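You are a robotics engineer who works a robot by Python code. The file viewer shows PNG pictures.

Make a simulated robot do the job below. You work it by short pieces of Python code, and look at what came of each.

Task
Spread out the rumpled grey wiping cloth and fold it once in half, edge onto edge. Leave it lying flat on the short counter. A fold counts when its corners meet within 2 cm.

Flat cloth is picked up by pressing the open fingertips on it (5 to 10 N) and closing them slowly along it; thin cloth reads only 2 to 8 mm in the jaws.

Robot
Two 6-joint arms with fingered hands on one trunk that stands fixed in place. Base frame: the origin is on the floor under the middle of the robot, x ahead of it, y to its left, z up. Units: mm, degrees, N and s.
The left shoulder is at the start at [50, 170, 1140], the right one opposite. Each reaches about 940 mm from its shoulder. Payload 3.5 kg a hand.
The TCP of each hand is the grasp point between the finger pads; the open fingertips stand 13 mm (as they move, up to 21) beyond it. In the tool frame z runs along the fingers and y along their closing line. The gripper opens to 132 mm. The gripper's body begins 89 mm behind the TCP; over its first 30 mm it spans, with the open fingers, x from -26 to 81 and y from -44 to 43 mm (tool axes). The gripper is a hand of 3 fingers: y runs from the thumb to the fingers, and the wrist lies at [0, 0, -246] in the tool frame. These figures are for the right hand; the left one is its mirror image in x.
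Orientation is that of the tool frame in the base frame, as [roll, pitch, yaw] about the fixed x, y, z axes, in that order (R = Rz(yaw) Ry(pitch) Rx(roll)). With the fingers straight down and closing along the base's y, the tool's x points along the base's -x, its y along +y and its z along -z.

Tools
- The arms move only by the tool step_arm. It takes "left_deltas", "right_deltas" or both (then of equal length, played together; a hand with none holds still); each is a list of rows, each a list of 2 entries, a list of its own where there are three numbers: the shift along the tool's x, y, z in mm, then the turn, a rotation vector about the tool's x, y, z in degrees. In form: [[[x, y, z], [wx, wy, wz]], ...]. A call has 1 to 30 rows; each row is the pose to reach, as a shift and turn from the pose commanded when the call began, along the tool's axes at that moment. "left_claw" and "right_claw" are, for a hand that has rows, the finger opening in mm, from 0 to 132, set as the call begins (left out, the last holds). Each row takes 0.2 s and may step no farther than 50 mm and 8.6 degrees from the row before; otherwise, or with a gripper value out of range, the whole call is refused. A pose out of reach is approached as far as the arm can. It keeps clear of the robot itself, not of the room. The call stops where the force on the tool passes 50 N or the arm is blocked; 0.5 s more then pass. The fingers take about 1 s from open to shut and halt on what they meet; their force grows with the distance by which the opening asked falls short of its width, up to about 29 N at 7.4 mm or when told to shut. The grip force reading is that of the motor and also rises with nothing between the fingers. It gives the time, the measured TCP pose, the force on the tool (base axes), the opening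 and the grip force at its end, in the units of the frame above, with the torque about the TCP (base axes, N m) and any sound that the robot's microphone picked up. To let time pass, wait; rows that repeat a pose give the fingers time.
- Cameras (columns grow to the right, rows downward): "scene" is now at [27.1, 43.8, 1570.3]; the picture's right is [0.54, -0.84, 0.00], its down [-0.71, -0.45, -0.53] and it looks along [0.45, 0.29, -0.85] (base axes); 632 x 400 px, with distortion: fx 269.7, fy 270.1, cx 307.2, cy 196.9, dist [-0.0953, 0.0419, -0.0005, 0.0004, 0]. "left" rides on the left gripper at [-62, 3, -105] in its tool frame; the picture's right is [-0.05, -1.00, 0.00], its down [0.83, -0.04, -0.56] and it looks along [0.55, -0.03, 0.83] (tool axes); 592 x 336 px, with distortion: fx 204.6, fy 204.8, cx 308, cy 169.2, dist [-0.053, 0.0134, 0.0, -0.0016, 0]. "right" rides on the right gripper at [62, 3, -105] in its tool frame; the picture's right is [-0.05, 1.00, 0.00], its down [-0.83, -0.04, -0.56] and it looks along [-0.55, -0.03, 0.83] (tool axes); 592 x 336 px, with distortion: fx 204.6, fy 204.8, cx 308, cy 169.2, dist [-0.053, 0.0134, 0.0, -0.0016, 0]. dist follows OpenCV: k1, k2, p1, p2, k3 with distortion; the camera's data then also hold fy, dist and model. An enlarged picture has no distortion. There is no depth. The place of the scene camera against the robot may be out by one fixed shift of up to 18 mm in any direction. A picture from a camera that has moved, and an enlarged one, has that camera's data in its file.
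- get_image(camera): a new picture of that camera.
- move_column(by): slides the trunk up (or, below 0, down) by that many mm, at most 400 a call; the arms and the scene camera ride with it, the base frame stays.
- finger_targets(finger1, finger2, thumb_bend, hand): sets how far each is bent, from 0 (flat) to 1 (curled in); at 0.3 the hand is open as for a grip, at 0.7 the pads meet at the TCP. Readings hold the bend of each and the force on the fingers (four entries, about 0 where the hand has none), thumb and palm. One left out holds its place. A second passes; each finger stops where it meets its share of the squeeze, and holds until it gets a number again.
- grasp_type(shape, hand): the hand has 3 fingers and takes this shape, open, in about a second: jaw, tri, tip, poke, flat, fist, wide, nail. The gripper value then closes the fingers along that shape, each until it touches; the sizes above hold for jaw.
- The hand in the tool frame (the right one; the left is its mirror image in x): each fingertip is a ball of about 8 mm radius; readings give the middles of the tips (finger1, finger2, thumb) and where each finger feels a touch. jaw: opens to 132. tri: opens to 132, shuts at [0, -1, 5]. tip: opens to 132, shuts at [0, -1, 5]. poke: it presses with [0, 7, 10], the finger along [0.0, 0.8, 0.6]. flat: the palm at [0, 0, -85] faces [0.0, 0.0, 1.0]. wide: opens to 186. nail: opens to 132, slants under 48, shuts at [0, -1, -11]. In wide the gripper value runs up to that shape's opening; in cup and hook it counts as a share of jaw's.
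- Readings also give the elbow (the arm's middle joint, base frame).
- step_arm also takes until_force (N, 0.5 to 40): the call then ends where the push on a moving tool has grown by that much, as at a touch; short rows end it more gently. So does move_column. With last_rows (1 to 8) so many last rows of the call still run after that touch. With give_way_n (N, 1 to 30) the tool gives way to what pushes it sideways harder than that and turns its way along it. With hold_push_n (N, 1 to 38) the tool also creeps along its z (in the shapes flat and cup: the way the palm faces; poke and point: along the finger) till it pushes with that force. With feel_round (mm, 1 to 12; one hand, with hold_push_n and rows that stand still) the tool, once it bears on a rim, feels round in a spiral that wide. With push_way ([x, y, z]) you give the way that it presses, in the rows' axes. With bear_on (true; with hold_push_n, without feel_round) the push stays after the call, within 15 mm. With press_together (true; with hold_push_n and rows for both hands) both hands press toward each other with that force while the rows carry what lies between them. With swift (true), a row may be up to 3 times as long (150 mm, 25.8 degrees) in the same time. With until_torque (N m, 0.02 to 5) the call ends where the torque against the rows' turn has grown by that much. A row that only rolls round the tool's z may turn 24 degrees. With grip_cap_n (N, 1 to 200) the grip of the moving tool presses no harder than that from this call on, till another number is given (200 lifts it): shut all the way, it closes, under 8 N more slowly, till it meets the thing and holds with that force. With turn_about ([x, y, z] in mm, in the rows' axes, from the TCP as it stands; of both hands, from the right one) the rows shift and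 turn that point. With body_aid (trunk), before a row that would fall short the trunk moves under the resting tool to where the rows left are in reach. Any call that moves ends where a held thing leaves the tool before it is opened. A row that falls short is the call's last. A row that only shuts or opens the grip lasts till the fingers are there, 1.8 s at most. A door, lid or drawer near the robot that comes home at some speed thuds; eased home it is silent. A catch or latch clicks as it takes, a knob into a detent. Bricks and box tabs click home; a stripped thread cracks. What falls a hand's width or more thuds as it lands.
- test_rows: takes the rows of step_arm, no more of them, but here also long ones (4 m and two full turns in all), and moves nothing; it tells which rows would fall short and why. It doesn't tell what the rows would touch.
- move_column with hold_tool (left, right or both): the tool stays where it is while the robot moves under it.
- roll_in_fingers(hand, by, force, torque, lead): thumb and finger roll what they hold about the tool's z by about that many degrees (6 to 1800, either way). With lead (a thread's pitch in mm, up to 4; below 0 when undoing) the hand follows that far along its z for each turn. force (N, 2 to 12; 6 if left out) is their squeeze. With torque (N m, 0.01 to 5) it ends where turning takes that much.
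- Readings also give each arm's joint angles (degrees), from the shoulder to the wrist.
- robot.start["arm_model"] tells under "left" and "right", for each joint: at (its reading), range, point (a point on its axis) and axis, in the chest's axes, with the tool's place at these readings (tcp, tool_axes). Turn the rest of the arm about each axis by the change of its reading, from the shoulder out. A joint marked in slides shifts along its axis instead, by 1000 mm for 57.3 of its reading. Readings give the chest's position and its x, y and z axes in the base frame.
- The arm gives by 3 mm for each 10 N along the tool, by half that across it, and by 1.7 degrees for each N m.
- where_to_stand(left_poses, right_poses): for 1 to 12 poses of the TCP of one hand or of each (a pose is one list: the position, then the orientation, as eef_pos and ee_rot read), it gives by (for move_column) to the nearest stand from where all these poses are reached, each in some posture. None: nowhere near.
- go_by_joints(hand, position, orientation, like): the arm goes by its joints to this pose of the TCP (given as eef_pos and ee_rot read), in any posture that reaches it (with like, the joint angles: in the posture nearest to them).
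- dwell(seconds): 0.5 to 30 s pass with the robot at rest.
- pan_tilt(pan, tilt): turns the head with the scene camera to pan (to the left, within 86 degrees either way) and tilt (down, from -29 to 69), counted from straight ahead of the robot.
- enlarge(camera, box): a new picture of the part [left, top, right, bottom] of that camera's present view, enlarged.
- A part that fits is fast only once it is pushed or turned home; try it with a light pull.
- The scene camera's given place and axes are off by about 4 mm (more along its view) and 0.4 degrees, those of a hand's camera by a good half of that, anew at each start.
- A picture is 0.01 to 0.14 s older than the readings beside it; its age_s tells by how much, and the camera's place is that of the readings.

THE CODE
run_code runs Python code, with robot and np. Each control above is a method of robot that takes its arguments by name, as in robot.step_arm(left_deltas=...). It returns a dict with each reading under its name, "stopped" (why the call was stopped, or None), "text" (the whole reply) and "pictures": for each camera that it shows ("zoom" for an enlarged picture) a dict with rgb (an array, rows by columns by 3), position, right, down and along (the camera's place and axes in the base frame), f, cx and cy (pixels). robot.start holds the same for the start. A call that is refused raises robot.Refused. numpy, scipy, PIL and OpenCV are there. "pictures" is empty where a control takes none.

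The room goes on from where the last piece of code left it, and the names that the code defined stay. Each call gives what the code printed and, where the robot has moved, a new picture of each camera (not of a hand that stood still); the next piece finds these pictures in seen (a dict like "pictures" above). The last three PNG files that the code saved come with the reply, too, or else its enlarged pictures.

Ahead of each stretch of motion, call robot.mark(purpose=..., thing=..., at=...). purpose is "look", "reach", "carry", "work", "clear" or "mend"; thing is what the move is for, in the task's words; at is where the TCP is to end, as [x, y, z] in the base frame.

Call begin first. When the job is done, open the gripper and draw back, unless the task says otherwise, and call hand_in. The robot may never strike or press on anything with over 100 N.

Request:
begin()

```text
The code runs in /workdir/runs/start0.
time: 0.0
left_eef_pos: [372.2, 557.8, 1056.4]
left_ee_rot: [-179.9, 0.0, 180.0]
left_wrist_force: [-0.2, -0.2, -0.6]
left_torque: [0.0, 0.02, 0.01]
left_opening: 132.0
left_grasp_force: 0.2
left_shape: jaw
left_bend: [0.3, 0.3, 0.3]
left_finger forces: [0.1, 0.0, 0.1, 0.0, 0.1, 0.1]
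left_fingertips: [[-12.4, 74.2, 4.3], [12.2, 73.8, 4.6], [0.0, -75.5, 4.1]]
left_joint angles: [50.3, 108.0, 0.0, 6.3, 0.0, -108.0, 39.7]
left_elbow: [307.4, 482.3, 1275.0]
right_eef_pos: [622.6, 58.8, 1072.1]
right_ee_rot: [-180.0, -0.1, 179.9]
right_wrist_force: [0.0, 0.2, 0.0]
right_torque: [0.0, 0.0, 0.04]
right_opening: 131.9
right_grasp_force: 0.0
right_shape: jaw
right_bend: [0.3, 0.3, 0.3]
right_finger forces: [0.0, 0.1, 0.1, 0.0, 0.1, 0.1]
right_fingertips: [[11.5, 73.7, 4.1], [-11.2, 73.6, 5.7], [0.3, -74.7, 4.1]]
right_joint angles: [-21.8, 106.2, 0.0, 12.7, 0.0, -106.2, -68.2]
right_elbow: [535.2, 24.9, 1289.9]
trunk travel left (down, up): [-625.0, 85.0]
chest position: [-0.8, 0.9, 1139.8]
chest axes: [[1.0, 0.0, 0.0], [0.0, 1.0, -0.0007], [0.0, 0.0007, 1.0]]
head pan, tilt: [32.5, 57.7]
at 0 s; pictures: scene, right, left
```

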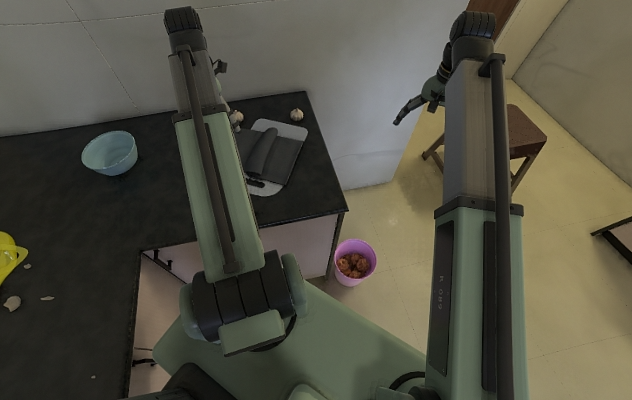

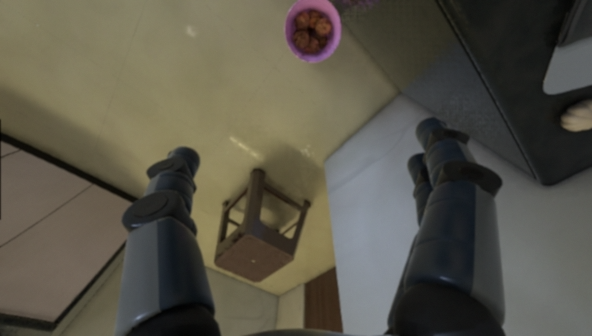

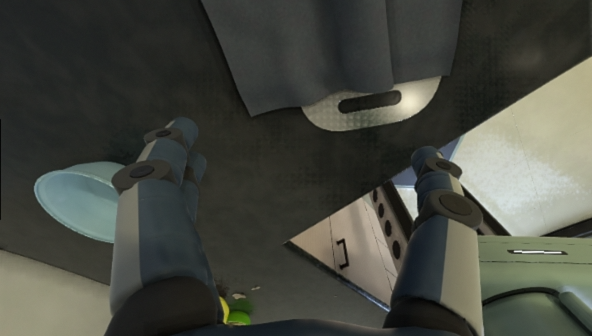

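```python
import json
print(robot.start.keys())
for k,p in robot.start['pictures'].items():
    print(k,{a:(b if a!='rgb' else b.shape) for a,b in p.items()})
print(json.dumps(robot.start['arm_model'],default=str))
from PIL import Image
r=robot.enlarge(camera='scene',box=[200,80,360,220])
print({a:(b if a!='rgb' else b.shape) for a,b in r['pictures']['zoom'].items()})
z1=r['pictures']['zoom']
r=robot.enlarge(camera='left',box=[170,0,490,180])
z2=r['pictures']['zoom']
```

```text
dict_keys(['stopped', 'text', 'time', 'left_eef_pos', 'left_ee_rot', 'left_wrist_force', 'left_torque', 'left_opening', 'left_grasp_force', 'left_shape', 'left_bend', 'left_finger forces', 'left_fingertips', 'left_joint angles', 'left_elbow', 'right_eef_pos', 'right_ee_rot', 'right_wrist_force', 'right_torque', 'right_opening', 'right_grasp_force', 'right_shape', 'right_bend', 'right_finger forces', 'right_fingertips', 'right_joint angles', 'right_elbow', 'trunk travel left (down, up)', 'chest position', 'chest axes', 'head pan, tilt', 'pictures', 'arm_model'])
scene {'position': array([  27.1,   43.8, 1570.3]), 'right': array([ 5.370e-01, -8.436e-01,  6.000e-04]), 'down': array([-0.7134, -0.4545, -0.5333]), 'along': array([ 0.4501,  0.286 , -0.8459]), 'f': 269.7, 'cx': 307.2, 'cy': 196.9, 'fy': 270.1, 'dist': array([-0.0953,  0.0419, -0.0005,  0.0004,  0.    ]), 'model': 'radial', 'age_s': 0.021, 'rgb': (400, 632, 3)}
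right {'position': array([ 561.9,   63.8, 1178.3]), 'right': array([ 0.0515,  0.9986, -0.0018]), 'down': array([ 0.8304, -0.0418,  0.5556]), 'along': array([ 0.5547, -0.0301, -0.8315]), 'f': 204.6, 'cx': 308.0, 'cy': 169.2, 'fy': 204.8, 'dist': array([-0.053 ,  0.0134,  0.    , -0.0016,  0.    ]), 'model': 'radial', 'age_s': 0.039, 'rgb': (336, 592, 3)}
left {'position': array([ 432.9,  560.6, 1159.6]), 'right': array([ 5.170e-02, -9.987e-01,  3.000e-04]), 'down': array([-0.83  , -0.0428,  0.5561]), 'along': array([-0.5554, -0.029 , -0.8311]), 'f': 204.6, 'cx': 308.0, 'cy': 169.2, 'fy': 204.8, 'dist': array([-0.053 ,  0.0134,  0.    , -0.0016,  0.    ]), 'model': 'radial', 'age_s': 0.028, 'rgb': (336, 592, 3)}
{"left": {"at": [50.33, 108.02, 0.0, 6.25, 0.0, -108.02, 39.67], "range": [[-107.0, 107.0], [38.0, 138.0], [0.0, 0.0], [0.0, 16.0], [-164.0, 164.0], [-115.0, 115.0], [-172.0, 172.0]], "point": [[50.0, 169.3, -129.2], [50.0, 169.2, 0.8], [232.1, 388.7, 93.8], [310.5, 483.2, 133.8], [310.5, 483.2, 133.8], [371.2, 556.3, 164.8], [371.2, 556.4, 99.8]], "axis": [[0.0, -0.0007, 1.0], [0.7697, -0.6384, -0.0004], [0.0, 0.0, 0.0], [0.6071, 0.7317, 0.3099], [-0.6071, -0.7317, -0.3099], [0.7697, -0.6384, -0.0005], [0.0, -0.0008, 1.0]], "slides": [false, false, false, true, false, false, false], "tcp": [371.2, 556.5, -81.5], "tool_axes": [[-1.0, 0.0, 0.0], [0.0, 1.0, 0.0008], [0.0, 0.0008, -1.0]]}, "right": {"at": [-21.76, 106.22, 0.0, 12.74, 0.0, -106.22, -68.23], "range": [[-107.0, 107.0], [38.0, 138.0], [0.0, 0.0], [0.0, 16.0], [-164.0, 164.0], [-115.0, 115.0], [-172.0, 172.0]], "point": [[50.0, -170.7, -129.4], [50.0, -170.8, 0.6], [317.5, -64.1, 84.5], [533.7, 22.2, 152.2], [533.7, 22.2, 152.2], [622.8, 57.8, 180.2], [622.8, 57.8, 115.2]], "axis": [[0.0, 0.0007, -1.0], [0.3708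, -0.9287, -0.0007], [0.0, 0.0, 0.0], [0.8918, 0.3558, 0.2796], [0.8918, 0.3558, 0.2796], [0.3708, -0.9287, -0.0006], [0.0, 0.0007, -1.0]], "slides": [false, false, false, true, false, false, false], "tcp": [622.8, 57.9, -66.2], "tool_axes": [[-1.0, 0.0001, 0.0], [0.0001, 1.0, 0.0007], [0.0, 0.0007, -1.0]]}}
{'position': array([  27.1,   43.8, 1570.3]), 'right': array([ 5.370e-01, -8.436e-01,  6.000e-04]), 'down': array([-0.7134, -0.4545, -0.5333]), 'along': array([ 0.4501,  0.286 , -0.8459]), 'f': 743.2, 'cx': 393.9, 'cy': 331.1, 'age_s': 0.021, 'rgb': (396, 632, 3)}
at 0 s; pictures: 002_zoom.png, 003_zoom.png
```

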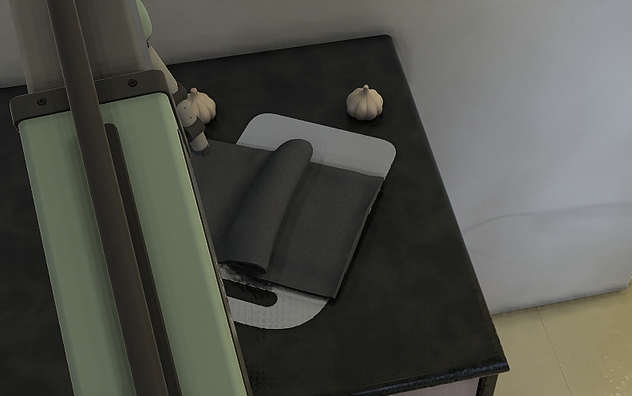

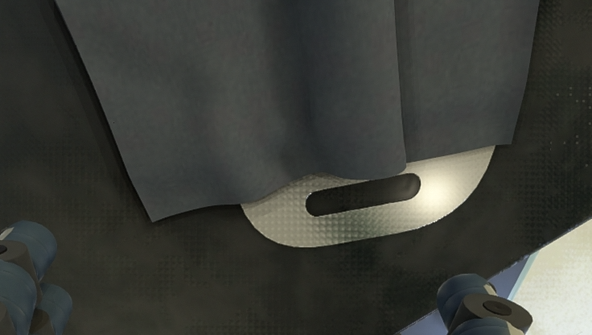

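```python
import cv2
from scipy.spatial.transform import Rotation as Rot
def ray(p,u,v):
    if 'dist' in p and p['dist'] is not None:
        K=np.array([[p['f'],0,p['cx']],[0,p.get('fy',p['f']),p['cy']],[0,0,1.]])
        x,y=cv2.undistortPointsIter(np.array([[[u,v]]],float),K,np.array(p['dist'],float),None,None,(3,100,1e-9))[0,0]
    else:
        x=(u-p['cx'])/p['f'];y=(v-p['cy'])/p.get('fy',p['f'])
    d=x*np.array(p['right'])+y*np.array(p['down'])+np.array(p['along'])
    return np.array(p['position'],float),d/np.linalg.norm(d)
def onz(p,u,v,z):
    o,d=ray(p,u,v);return o+d*(z-o[2])/d[2]
def tri(*obs):
    A=np.zeros((3,3));b=np.zeros(3);rs=[]
    for p,u,v in obs:
        o,d=ray(p,u,v);M=np.eye(3)-np.outer(d,d);A+=M;b+=M@o;rs.append((o,M))
    X=np.linalg.solve(A,b)
    return X.round(1),[round(float(np.linalg.norm(M@(X-o))),1) for o,M in rs]
def proj(p,X):
    X=np.atleast_2d(np.array(X,float))-np.array(p['position'])
    z=X@np.array(p['along']);x=X@np.array(p['right'])/z;y=X@np.array(p['down'])/z
    if 'dist' in p and p['dist'] is not None:
        k1,k2,p1,p2,k3=p['dist'];r2=x*x+y*y;f=1+k1*r2+k2*r2*r2+k3*r2**3
        x,y=x*f+2*p1*x*y+p2*(r2+2*x*x),y*f+p1*(r2+2*y*y)+2*p2*x*y
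    return np.stack([x*p['f']+p['cx'],y*p.get('fy',p['f'])+p['cy']],-1),z
def bright(rgb,g=0.6,s=1):
    im=(255*(np.asarray(rgb)/255.)**g).astype(np.uint8)
    if s!=1: im=cv2.resize(im,None,fx=s,fy=s,interpolation=cv2.INTER_CUBIC)
    return im
def save(im,n): Image.fromarray(im).save(n)
def ortho(p,z,xr=(100,700),yr=(250,950),s=1.5,g=0.6,grid=50):
    # picture: x up, y left
    H=int((xr[1]-xr[0])*s);W=int((yr[1]-yr[0])*s)
    xs=xr[1]-np.arange(H)/s;ys=yr[1]-np.arange(W)/s
    XX,YY=np.meshgrid(xs,ys,indexing='ij')
    uv,d=proj(p,np.stack([XX.ravel(),YY.ravel(),np.full(XX.size,z)],-1))
    uv[d<1]=-100
    im=cv2.remap(bright(p['rgb'],g),uv[:,0].reshape(H,W).astype(np.float32),uv[:,1].reshape(H,W).astype(np.float32),cv2.INTER_CUBIC)
    if grid:
        ov=im.copy()
        for x in range(int(np.ceil(xr[0]/grid))*grid,xr[1]+1,grid):
            r_=int((xr[1]-x)*s);cv2.line(ov,(0,r_),(W,r_),(255,255,0),1);cv2.putText(im,str(x),(2,r_-2),0,0.4,(255,255,0),1);cv2.putText(ov,str(x),(2,r_-2),0,0.4,(255,255,0),1)
        for y in range(int(np.ceil(yr[0]/grid))*grid,yr[1]+1,grid):
            c=int((yr[1]-y)*s);cv2.line(ov,(c,0),(c,H),(255,255,0),1);cv2.putText(im,str(y),(c+2,12),0,0.4,(255,255,0),1);cv2.putText(ov,str(y),(c+2,12),0,0.4,(255,255,0),1)
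        im=cv2.addWeighted(im,0.8,ov,0.2,0)
    return im
S0=robot.start['pictures']
z3=robot.enlarge(camera='scene',box=[225,110,325,205])['pictures']['zoom']
save(bright(z3['rgb'],0.55,2),'a.png')
save(bright(S0['scene']['rgb'],0.6,2),'b.png')
save(bright(S0['left']['rgb'],0.6,2),'c.png')
print(z3['rgb'].shape)
```

```text
(396, 632, 3)
at 0 s; pictures: a.png, b.png, c.png
```

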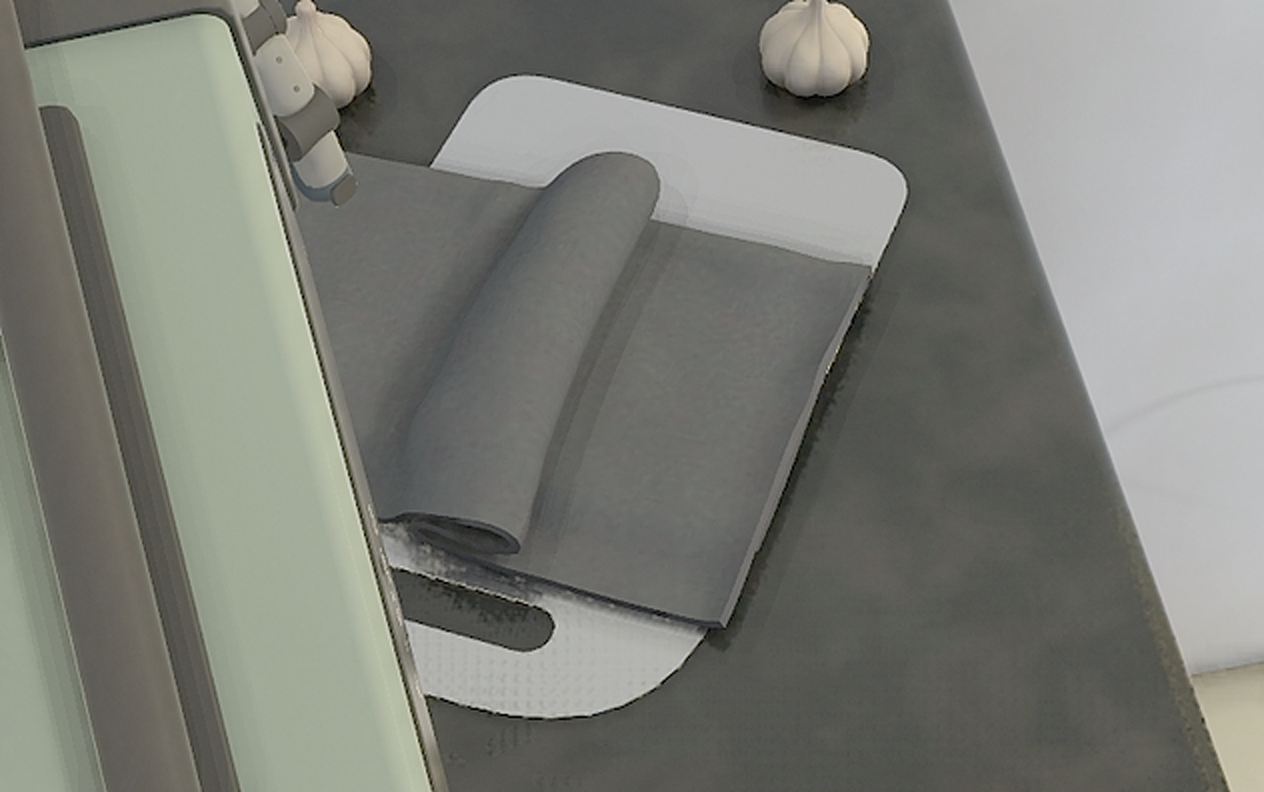

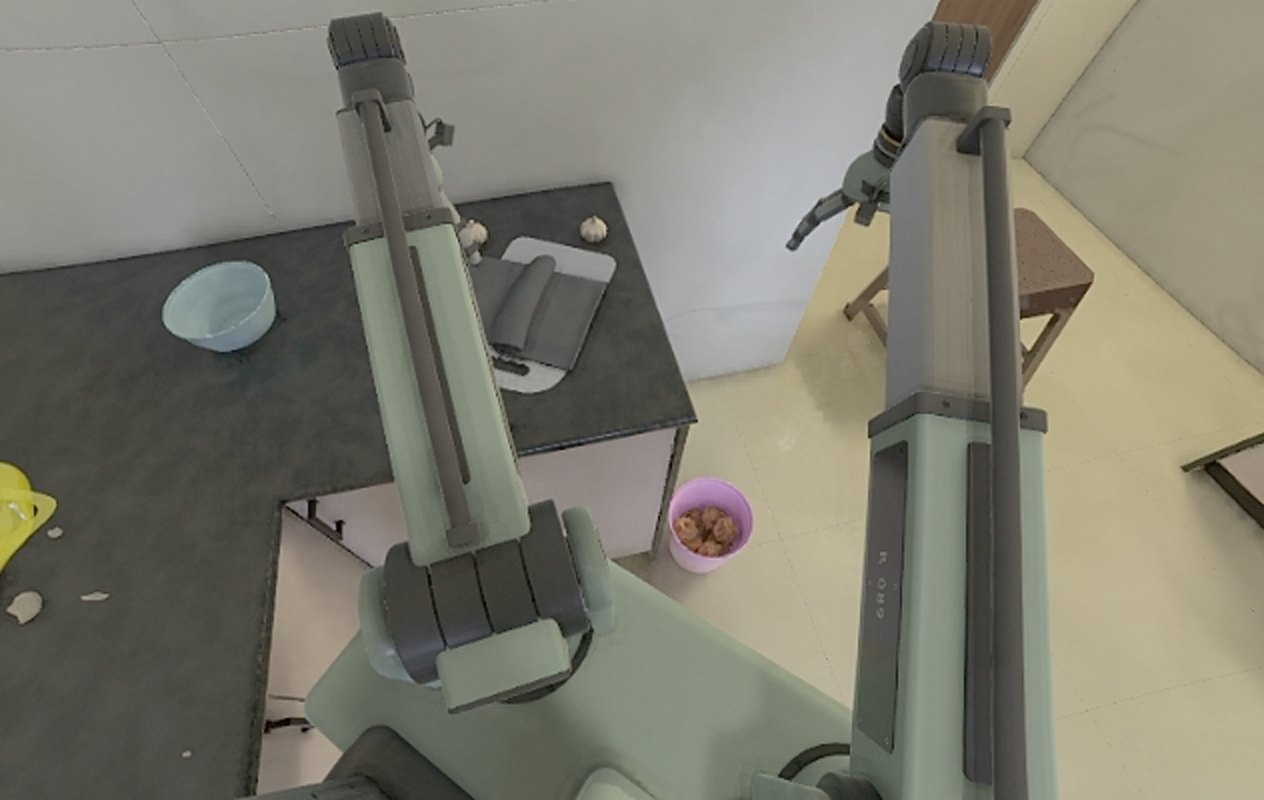

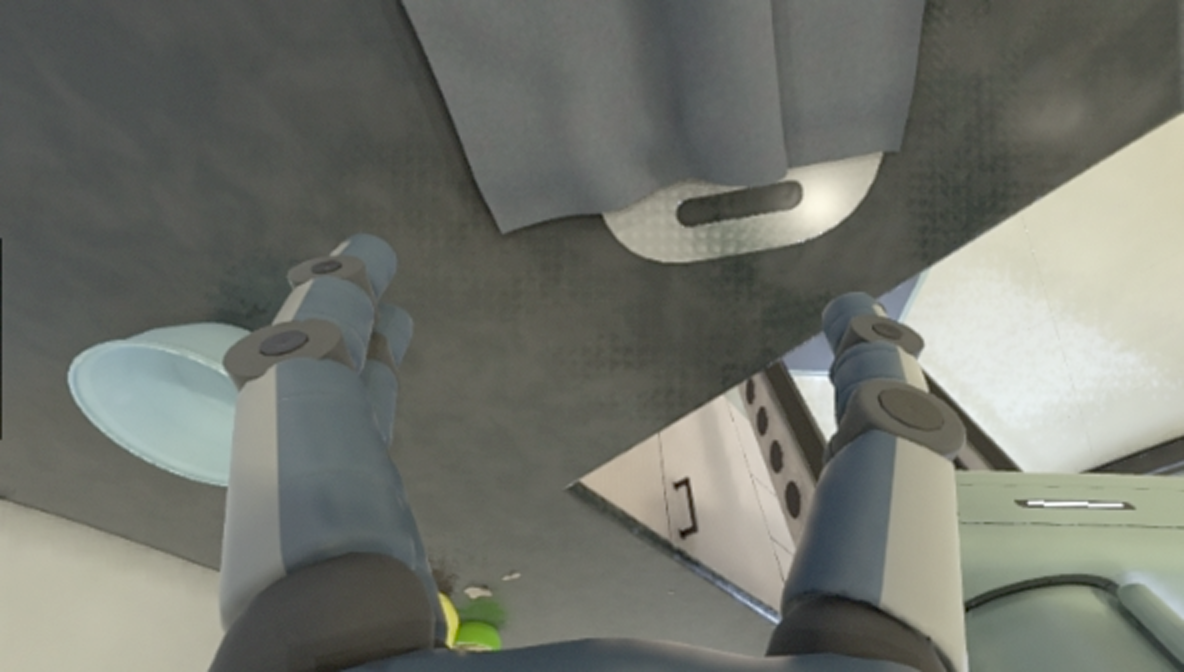

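```python
def h(u,v,s=2): return ((u+.5)/s-.5,(v+.5)/s-.5)
L0=S0['left'];C0=S0['scene'];R0=S0['right']
print('cloth corner',tri((z3,*h(724,626)),(L0,*h(901,151))))
print('inner corner',tri((C0,*h(281,501)),(L0,*h(567,487))))
print('hole end',tri((z3,*h(555,627)),(L0,*h(803,193))))
print('pleat',tri((z3,*h(521,545)),(L0,*h(787,175))))
print('counter far corner',tri((C0,*h(611,183)),(R0,546,186)))
print('garlic',tri((z3,*h(814,50)),(R0,578,115)))
z4=robot.enlarge(camera='right',box=[400,0,592,200])['pictures']['zoom']
save(bright(z4['rgb'],0.55,2),'a.png')
```

```text
cloth corner (array([401. , 364.6, 866.6]), [1.6, 1.6])
inner corner (array([ -3.4, 600.5, 843.5]), [1.6, 1.6])
hole end (array([367.8, 422. , 862.1]), [1.6, 1.6])
pleat (array([382.5, 445.6, 882.1]), [1.0, 1.0])
counter far corner (array([865.3, 587.5, 837. ]), [2.9, 2.9])
garlic (array([692.7, 515.4, 860.1]), [5.0, 5.0])
at 0 s; pictures: a.png
```

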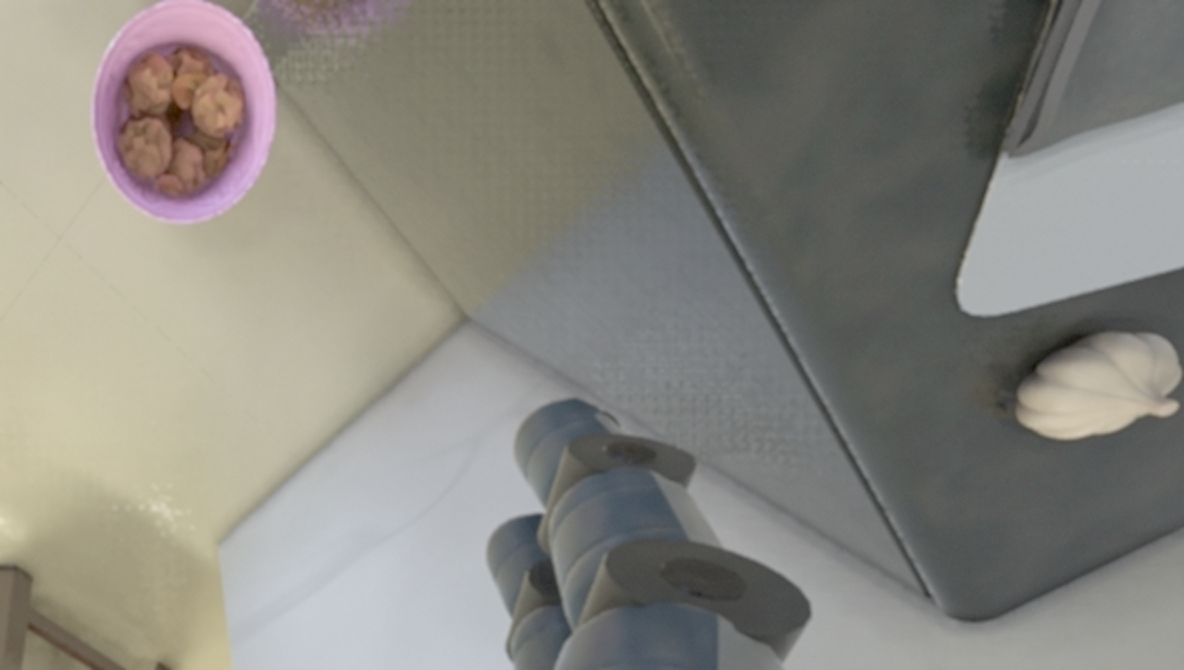

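```python
z5=robot.enlarge(camera='right',box=[510,0,592,60])['pictures']['zoom']
save(bright(z5['rgb'],0.55,2),'a.png')
z6=robot.enlarge(camera='scene',box=[238,158,302,198])['pictures']['zoom']
save(bright(z6['rgb'],0.5,2),'b.png')
z7=robot.enlarge(camera='left',box=[340,20,480,110])['pictures']['zoom']
save(bright(z7['rgb'],0.55,2),'c.png')
```

```text
at 0 s; pictures: a.png, b.png, c.png
```

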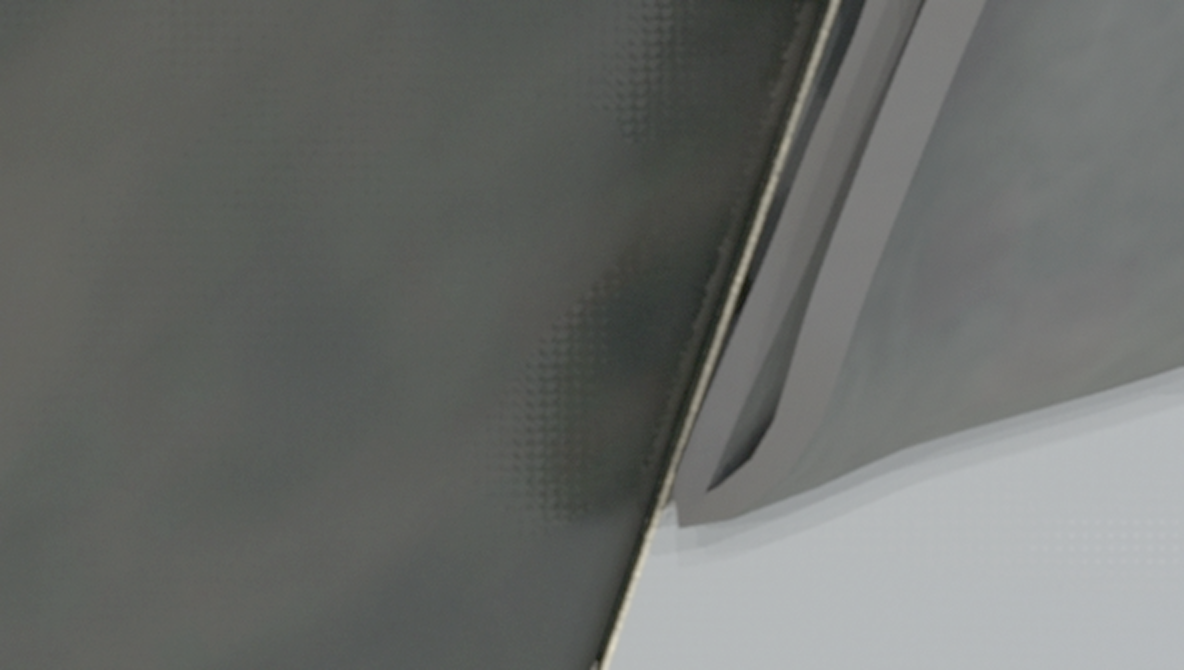

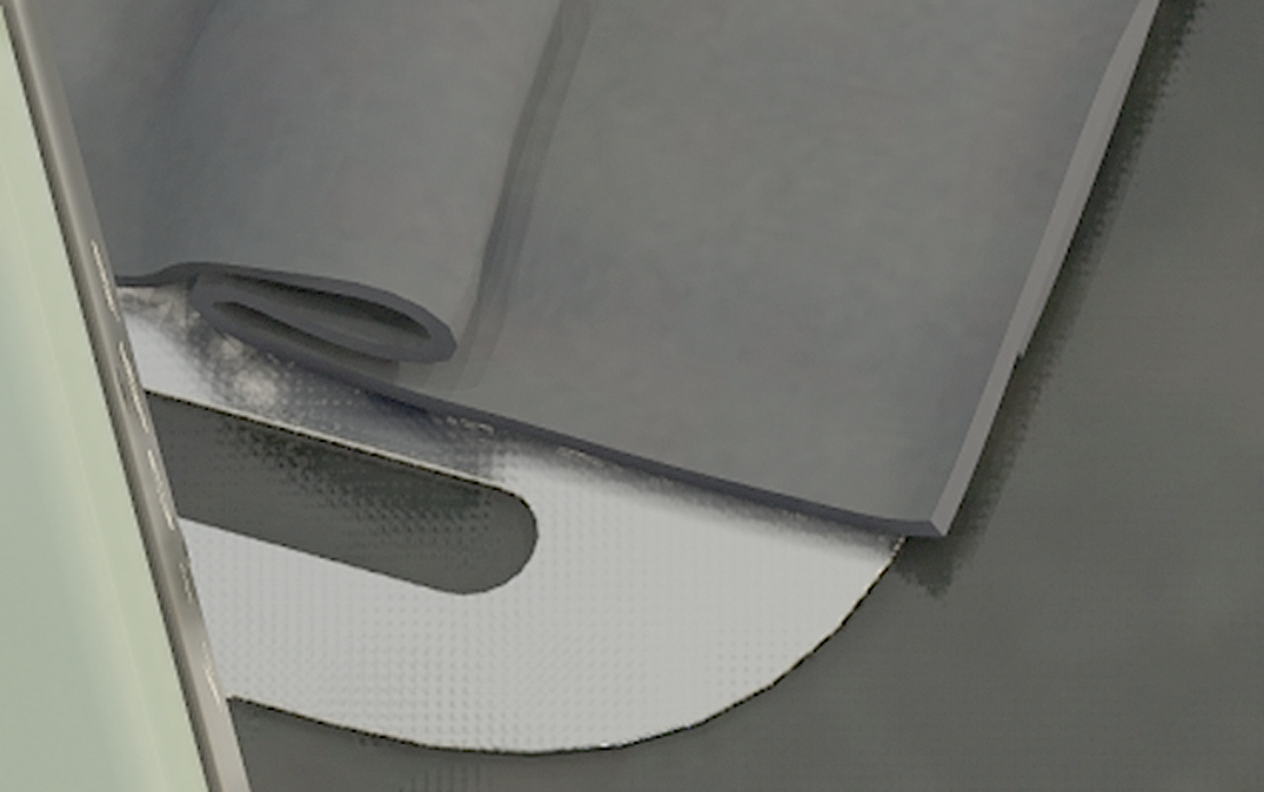

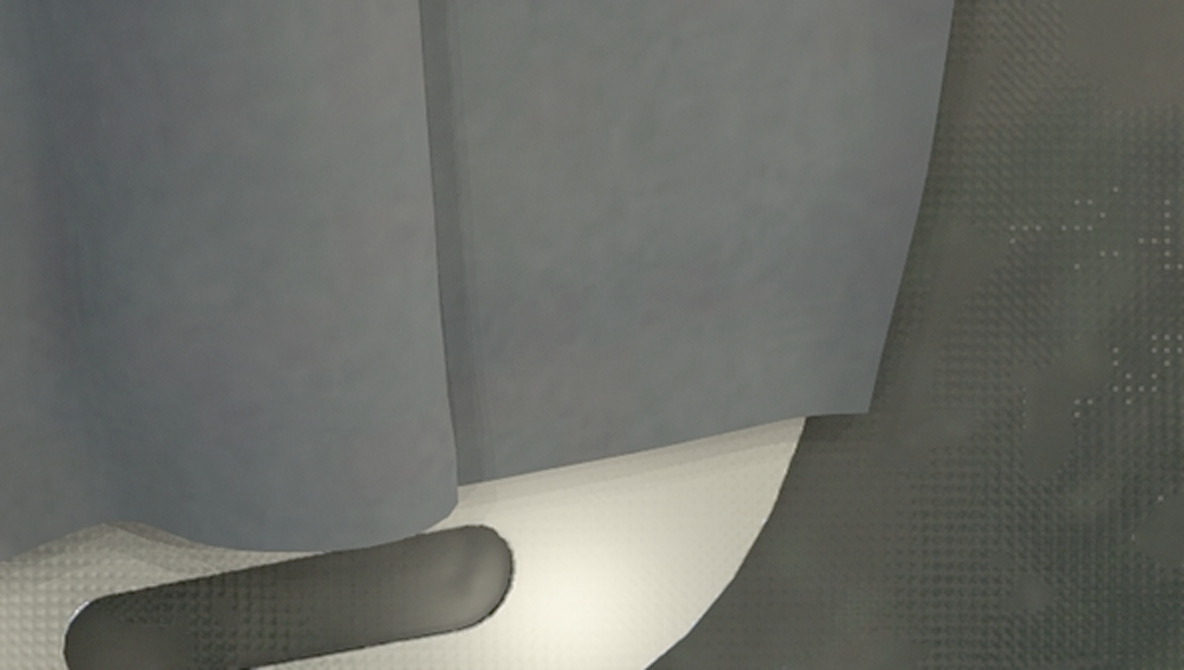

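```python
print('far right corner',tri((z3,*h(871,266)),(z5,*h(680,526))))
print('near right corner',tri((z6,*h(944,534)),(z7,*h(869,412))))
print('hole',tri((z6,*h(538,530)),(z7,*h(513,565))))
print('board cross',tri((z6,*h(905,538)),(z7,*h(806,417))))
za=robot.enlarge(camera='scene',box=[60,60,380,262])['pictures']['zoom']
save(ortho(za,855,xr=(0,900),yr=(150,1250),s=1.1,g=0.5),'a.png')
save(ortho(L0,855,xr=(0,900),yr=(150,1250),s=1.1,g=0.5),'b.png')
save(ortho(z3,862,xr=(280,720),yr=(300,760),s=2.2,g=0.5),'c.png')
```

```text
far right corner (array([591.1, 416.8, 861.4]), [5.2, 5.2])
near right corner (array([401.1, 364.4, 866.1]), [2.0, 2.0])
hole (array([368.6, 422.3, 862.7]), [1.5, 1.5])
board cross (array([399.4, 372.2, 860.5]), [2.6, 2.6])
at 0 s; pictures: a.png, b.png, c.png
```

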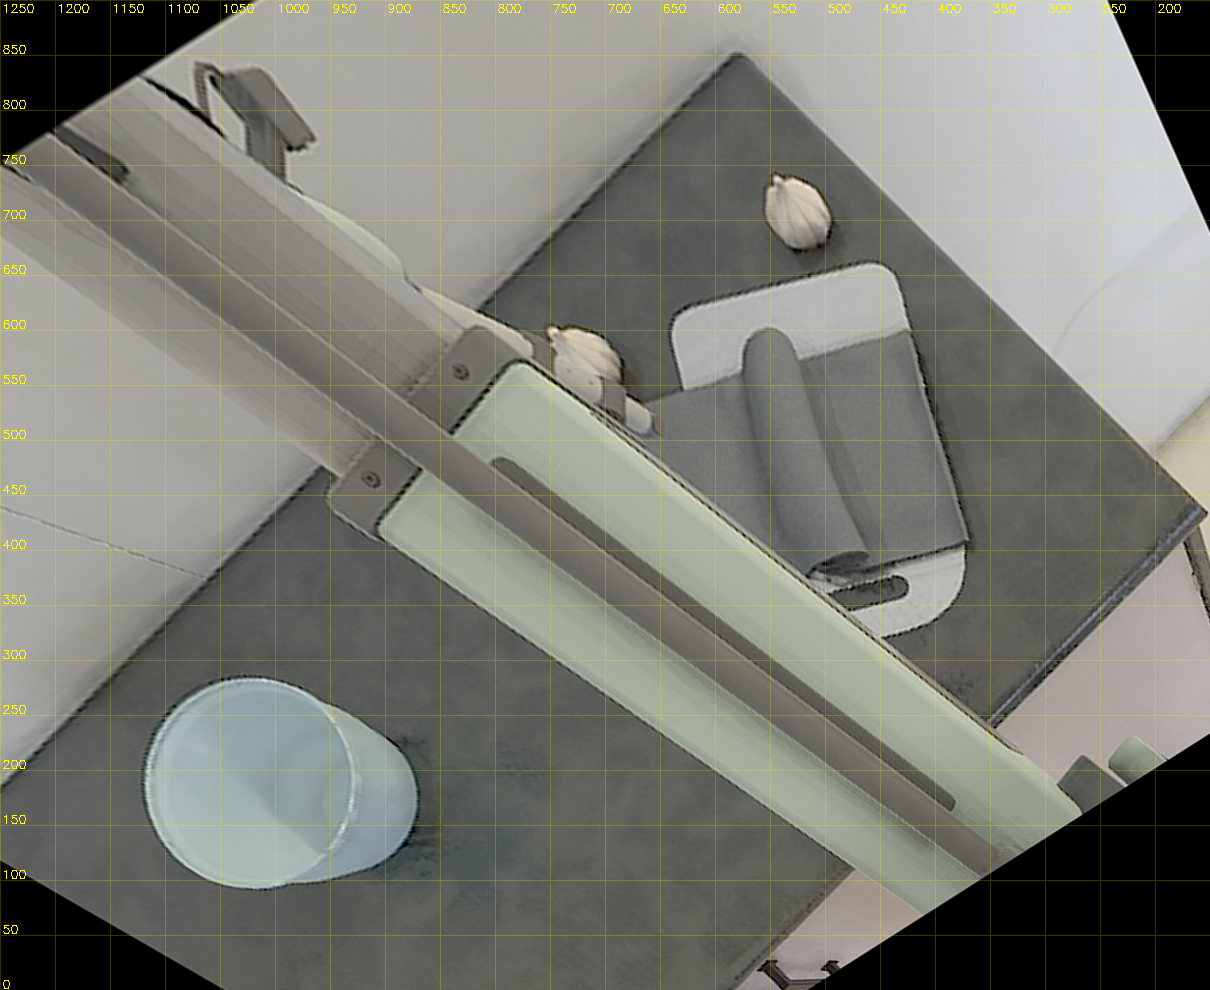

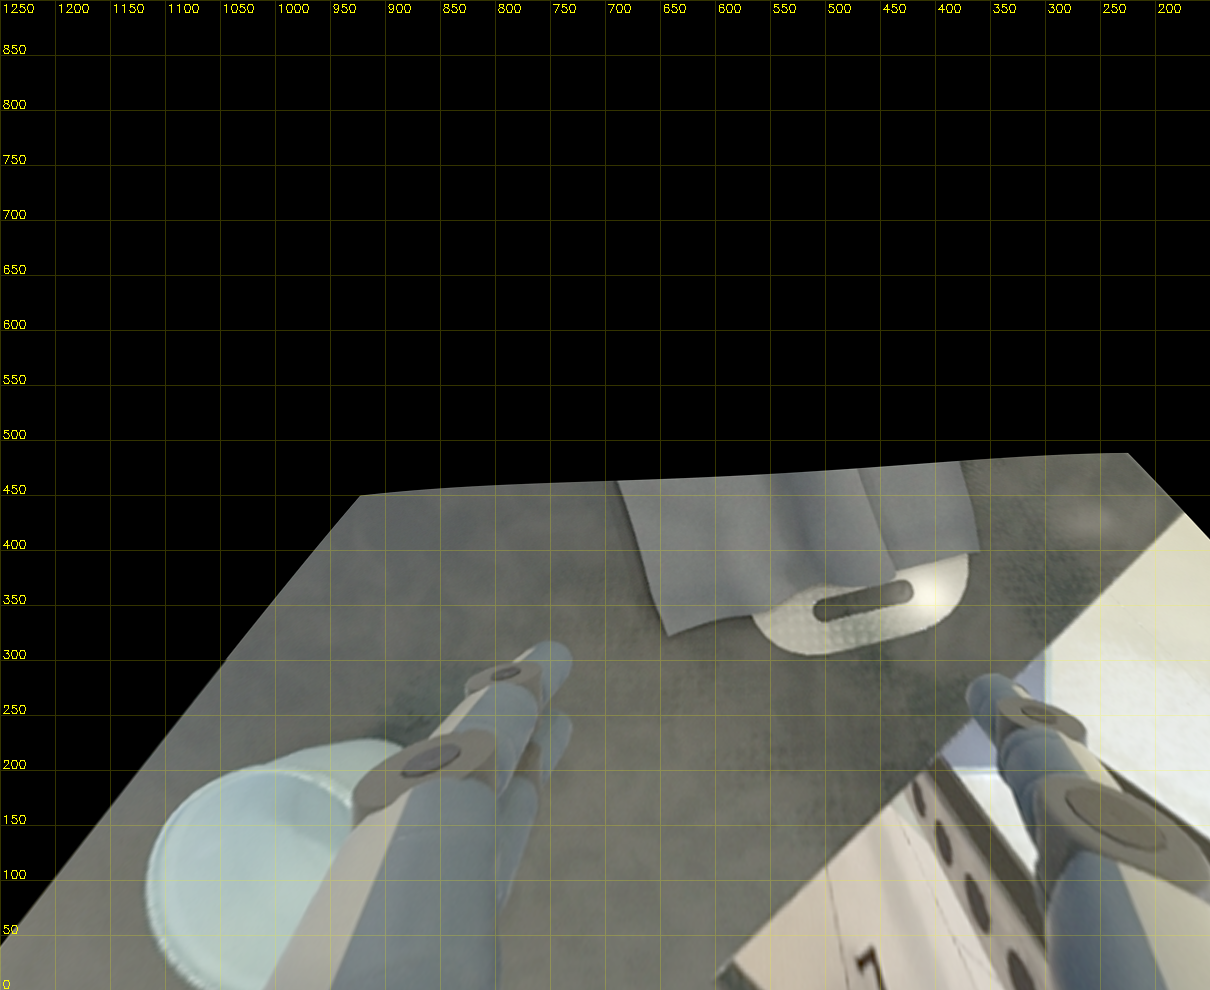

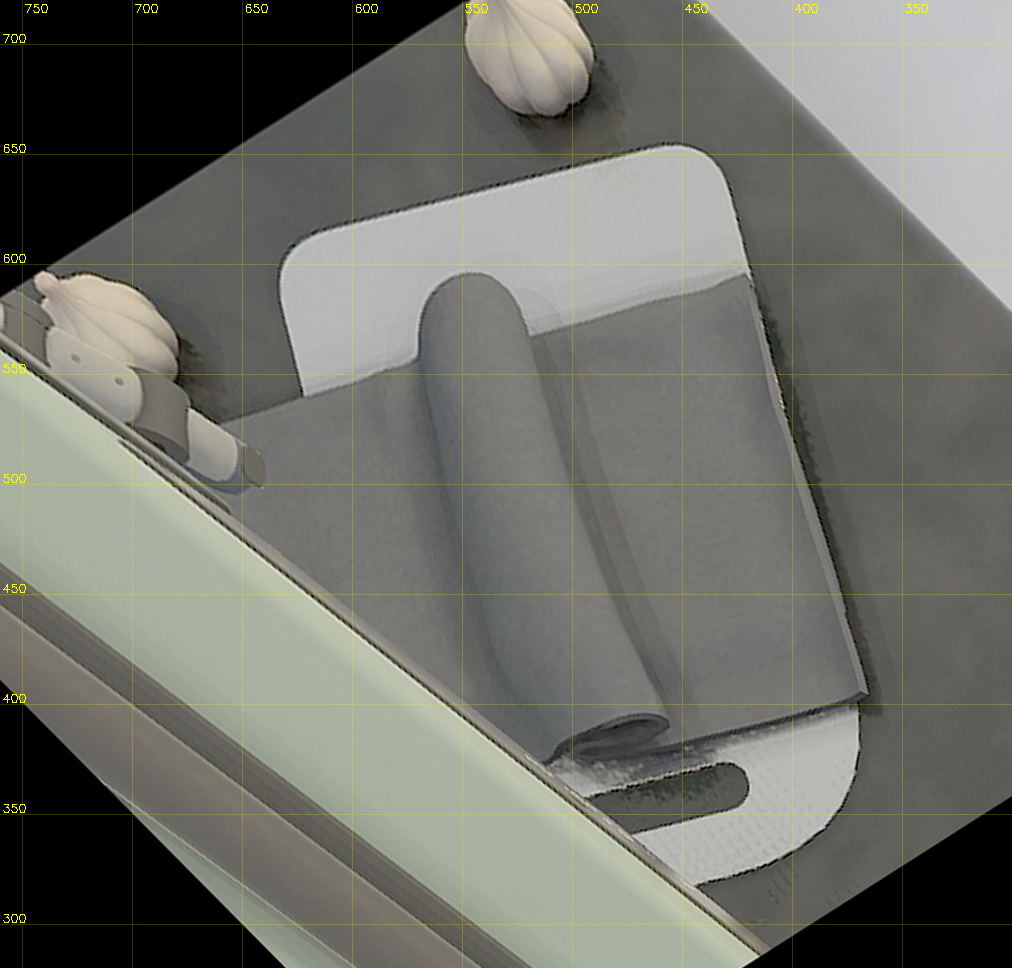

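```python
st=robot.start
def pose(r,hd): return np.array(r[hd+'_eef_pos'],float),Rot.from_euler('xyz',r[hd+'_ee_rot'],degrees=True)
def tips(r,hd):
    p,R=pose(r,hd);return p+R.apply(np.array(r[hd+'_fingertips']))
def mark_pts(p,pts,s=2,g=0.55,rad=None):
    im=bright(p['rgb'],g,s).copy();uv,d=proj(p,pts)
    for (u,v),dd in zip(uv,d):
        c=(int(round((u+.5)*s-.5)),int(round((v+.5)*s-.5)))
        cv2.circle(im,c,2,(255,0,0),-1)
        if rad: cv2.circle(im,c,int(rad*p['f']/dd*s),(255,0,0),1)
    return im
za1=robot.enlarge(camera='scene',box=[375,95,435,133])['pictures']['zoom']
save(mark_pts(za1,tips(st,'right'),rad=8),'a.png')
za2=robot.enlarge(camera='scene',box=[205,103,265,141])['pictures']['zoom']
save(mark_pts(za2,tips(st,'left'),rad=8),'b.png')
za3=robot.enlarge(camera='scene',box=[60,120,160,184])['pictures']['zoom']
save(bright(za3['rgb'],0.55,2),'c.png')
```

```text
at 0 s; pictures: a.png, b.png, c.png
```

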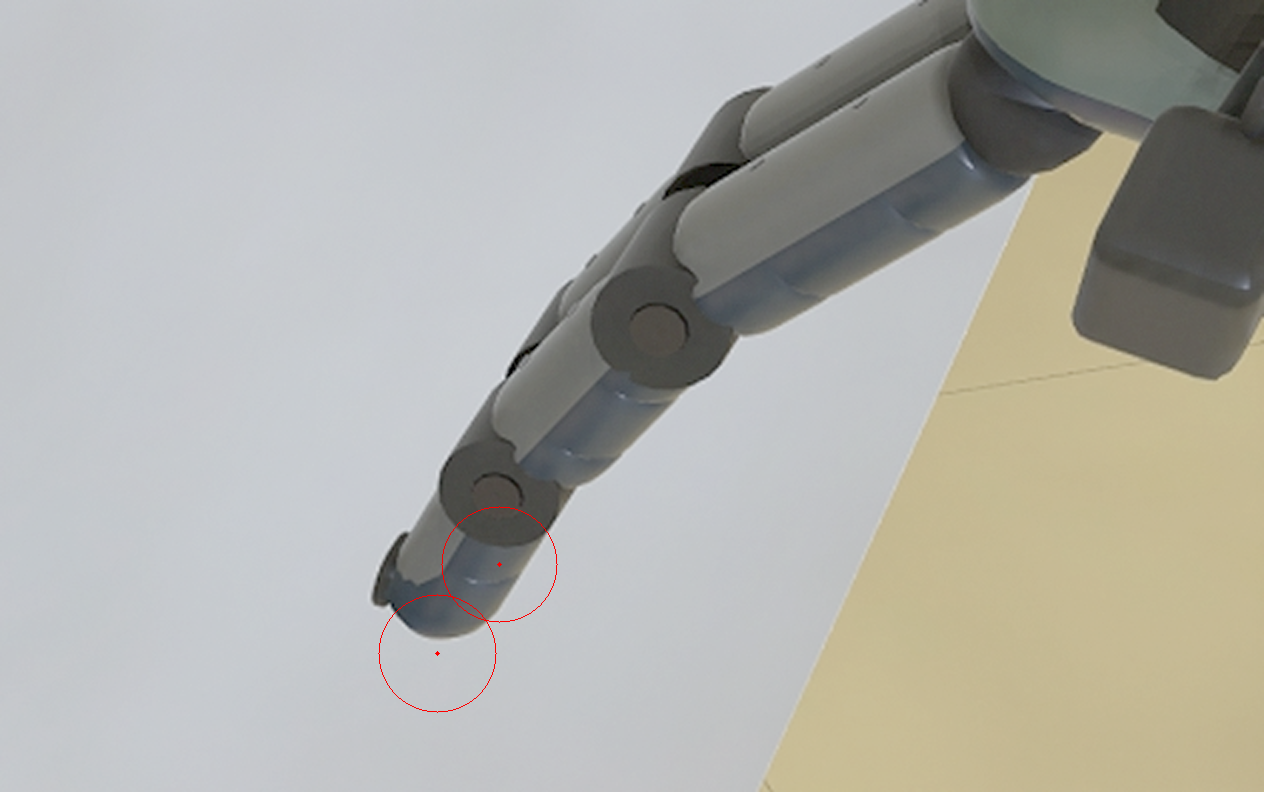

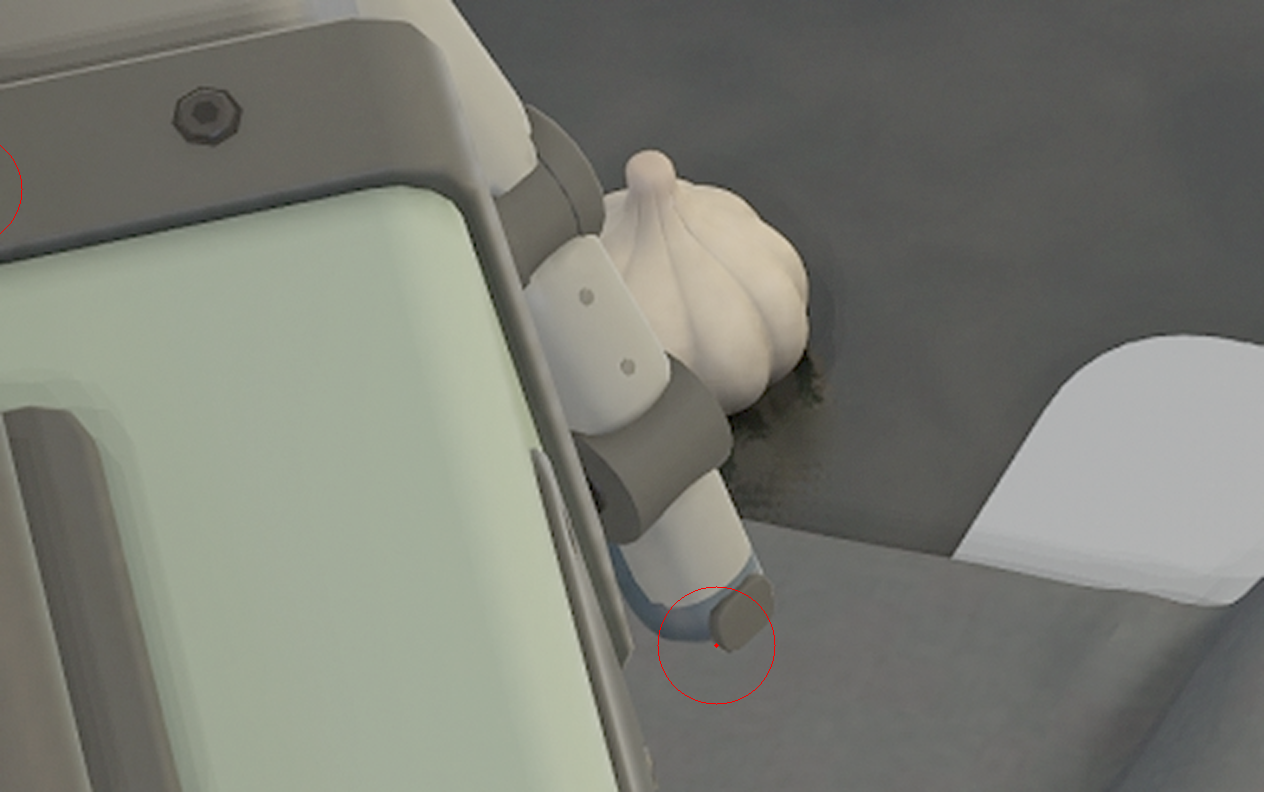

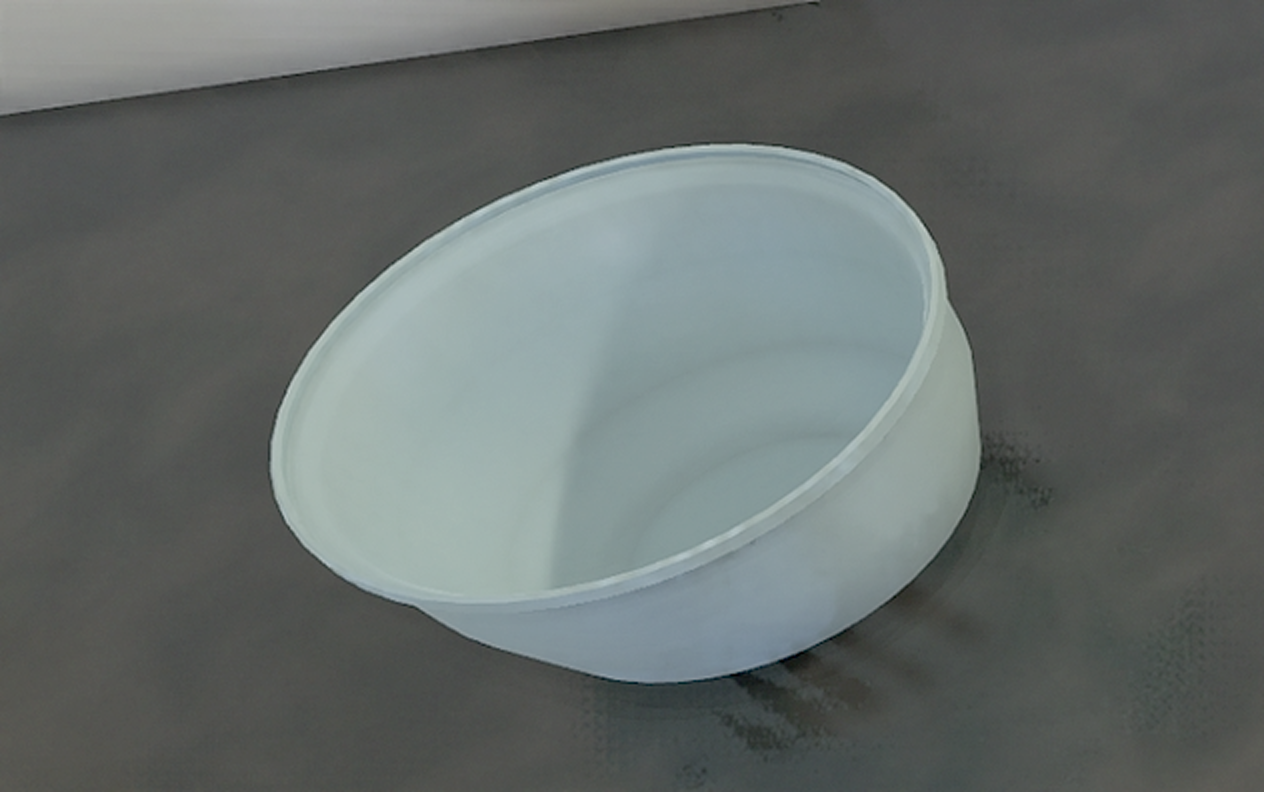

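```python
from scipy.optimize import least_squares
def adj(p,dp,dr):
    q=dict(p);R=Rot.from_rotvec(np.radians(dr))
    q['position']=np.array(p['position'])+dp
    for k in('right','down','along'): q[k]=R.apply(p[k])
    return q
zc1=robot.enlarge(camera='scene',box=[315,190,375,228])['pictures']['zoom']
zc2=robot.enlarge(camera='scene',box=[275,80,335,118])['pictures']['zoom']
zc3=robot.enlarge(camera='scene',box=[110,232,170,270])['pictures']['zoom']
a=np.hstack([bright(z['rgb'],0.5) for z in (zc1,zc2)]);b=np.hstack([bright(zc3['rgb'],0.5),np.zeros_like(zc3['rgb'])])
save(np.vstack([a,b]),'a.png')
zl1=robot.enlarge(camera='left',box=[240,220,330,270])['pictures']['zoom']
zl2=robot.enlarge(camera='left',box=[140,100,240,190])['pictures']['zoom']
zl3=robot.enlarge(camera='left',box=[390,130,480,200])['pictures']['zoom']
zr1=robot.enlarge(camera='right',box=[510,90,592,200])['pictures']['zoom']
save(np.vstack([np.hstack([bright(zl1['rgb'],0.5),bright(zr1['rgb'],0.5)]),np.hstack([mark_pts(z,tips(st,'left'),s=1,rad=8) for z in (zl2,zl3)])]),'b.png')
print(zl1['rgb'].shape)
```

```text
(335, 592, 3)
at 0 s; pictures: a.png, b.png
```

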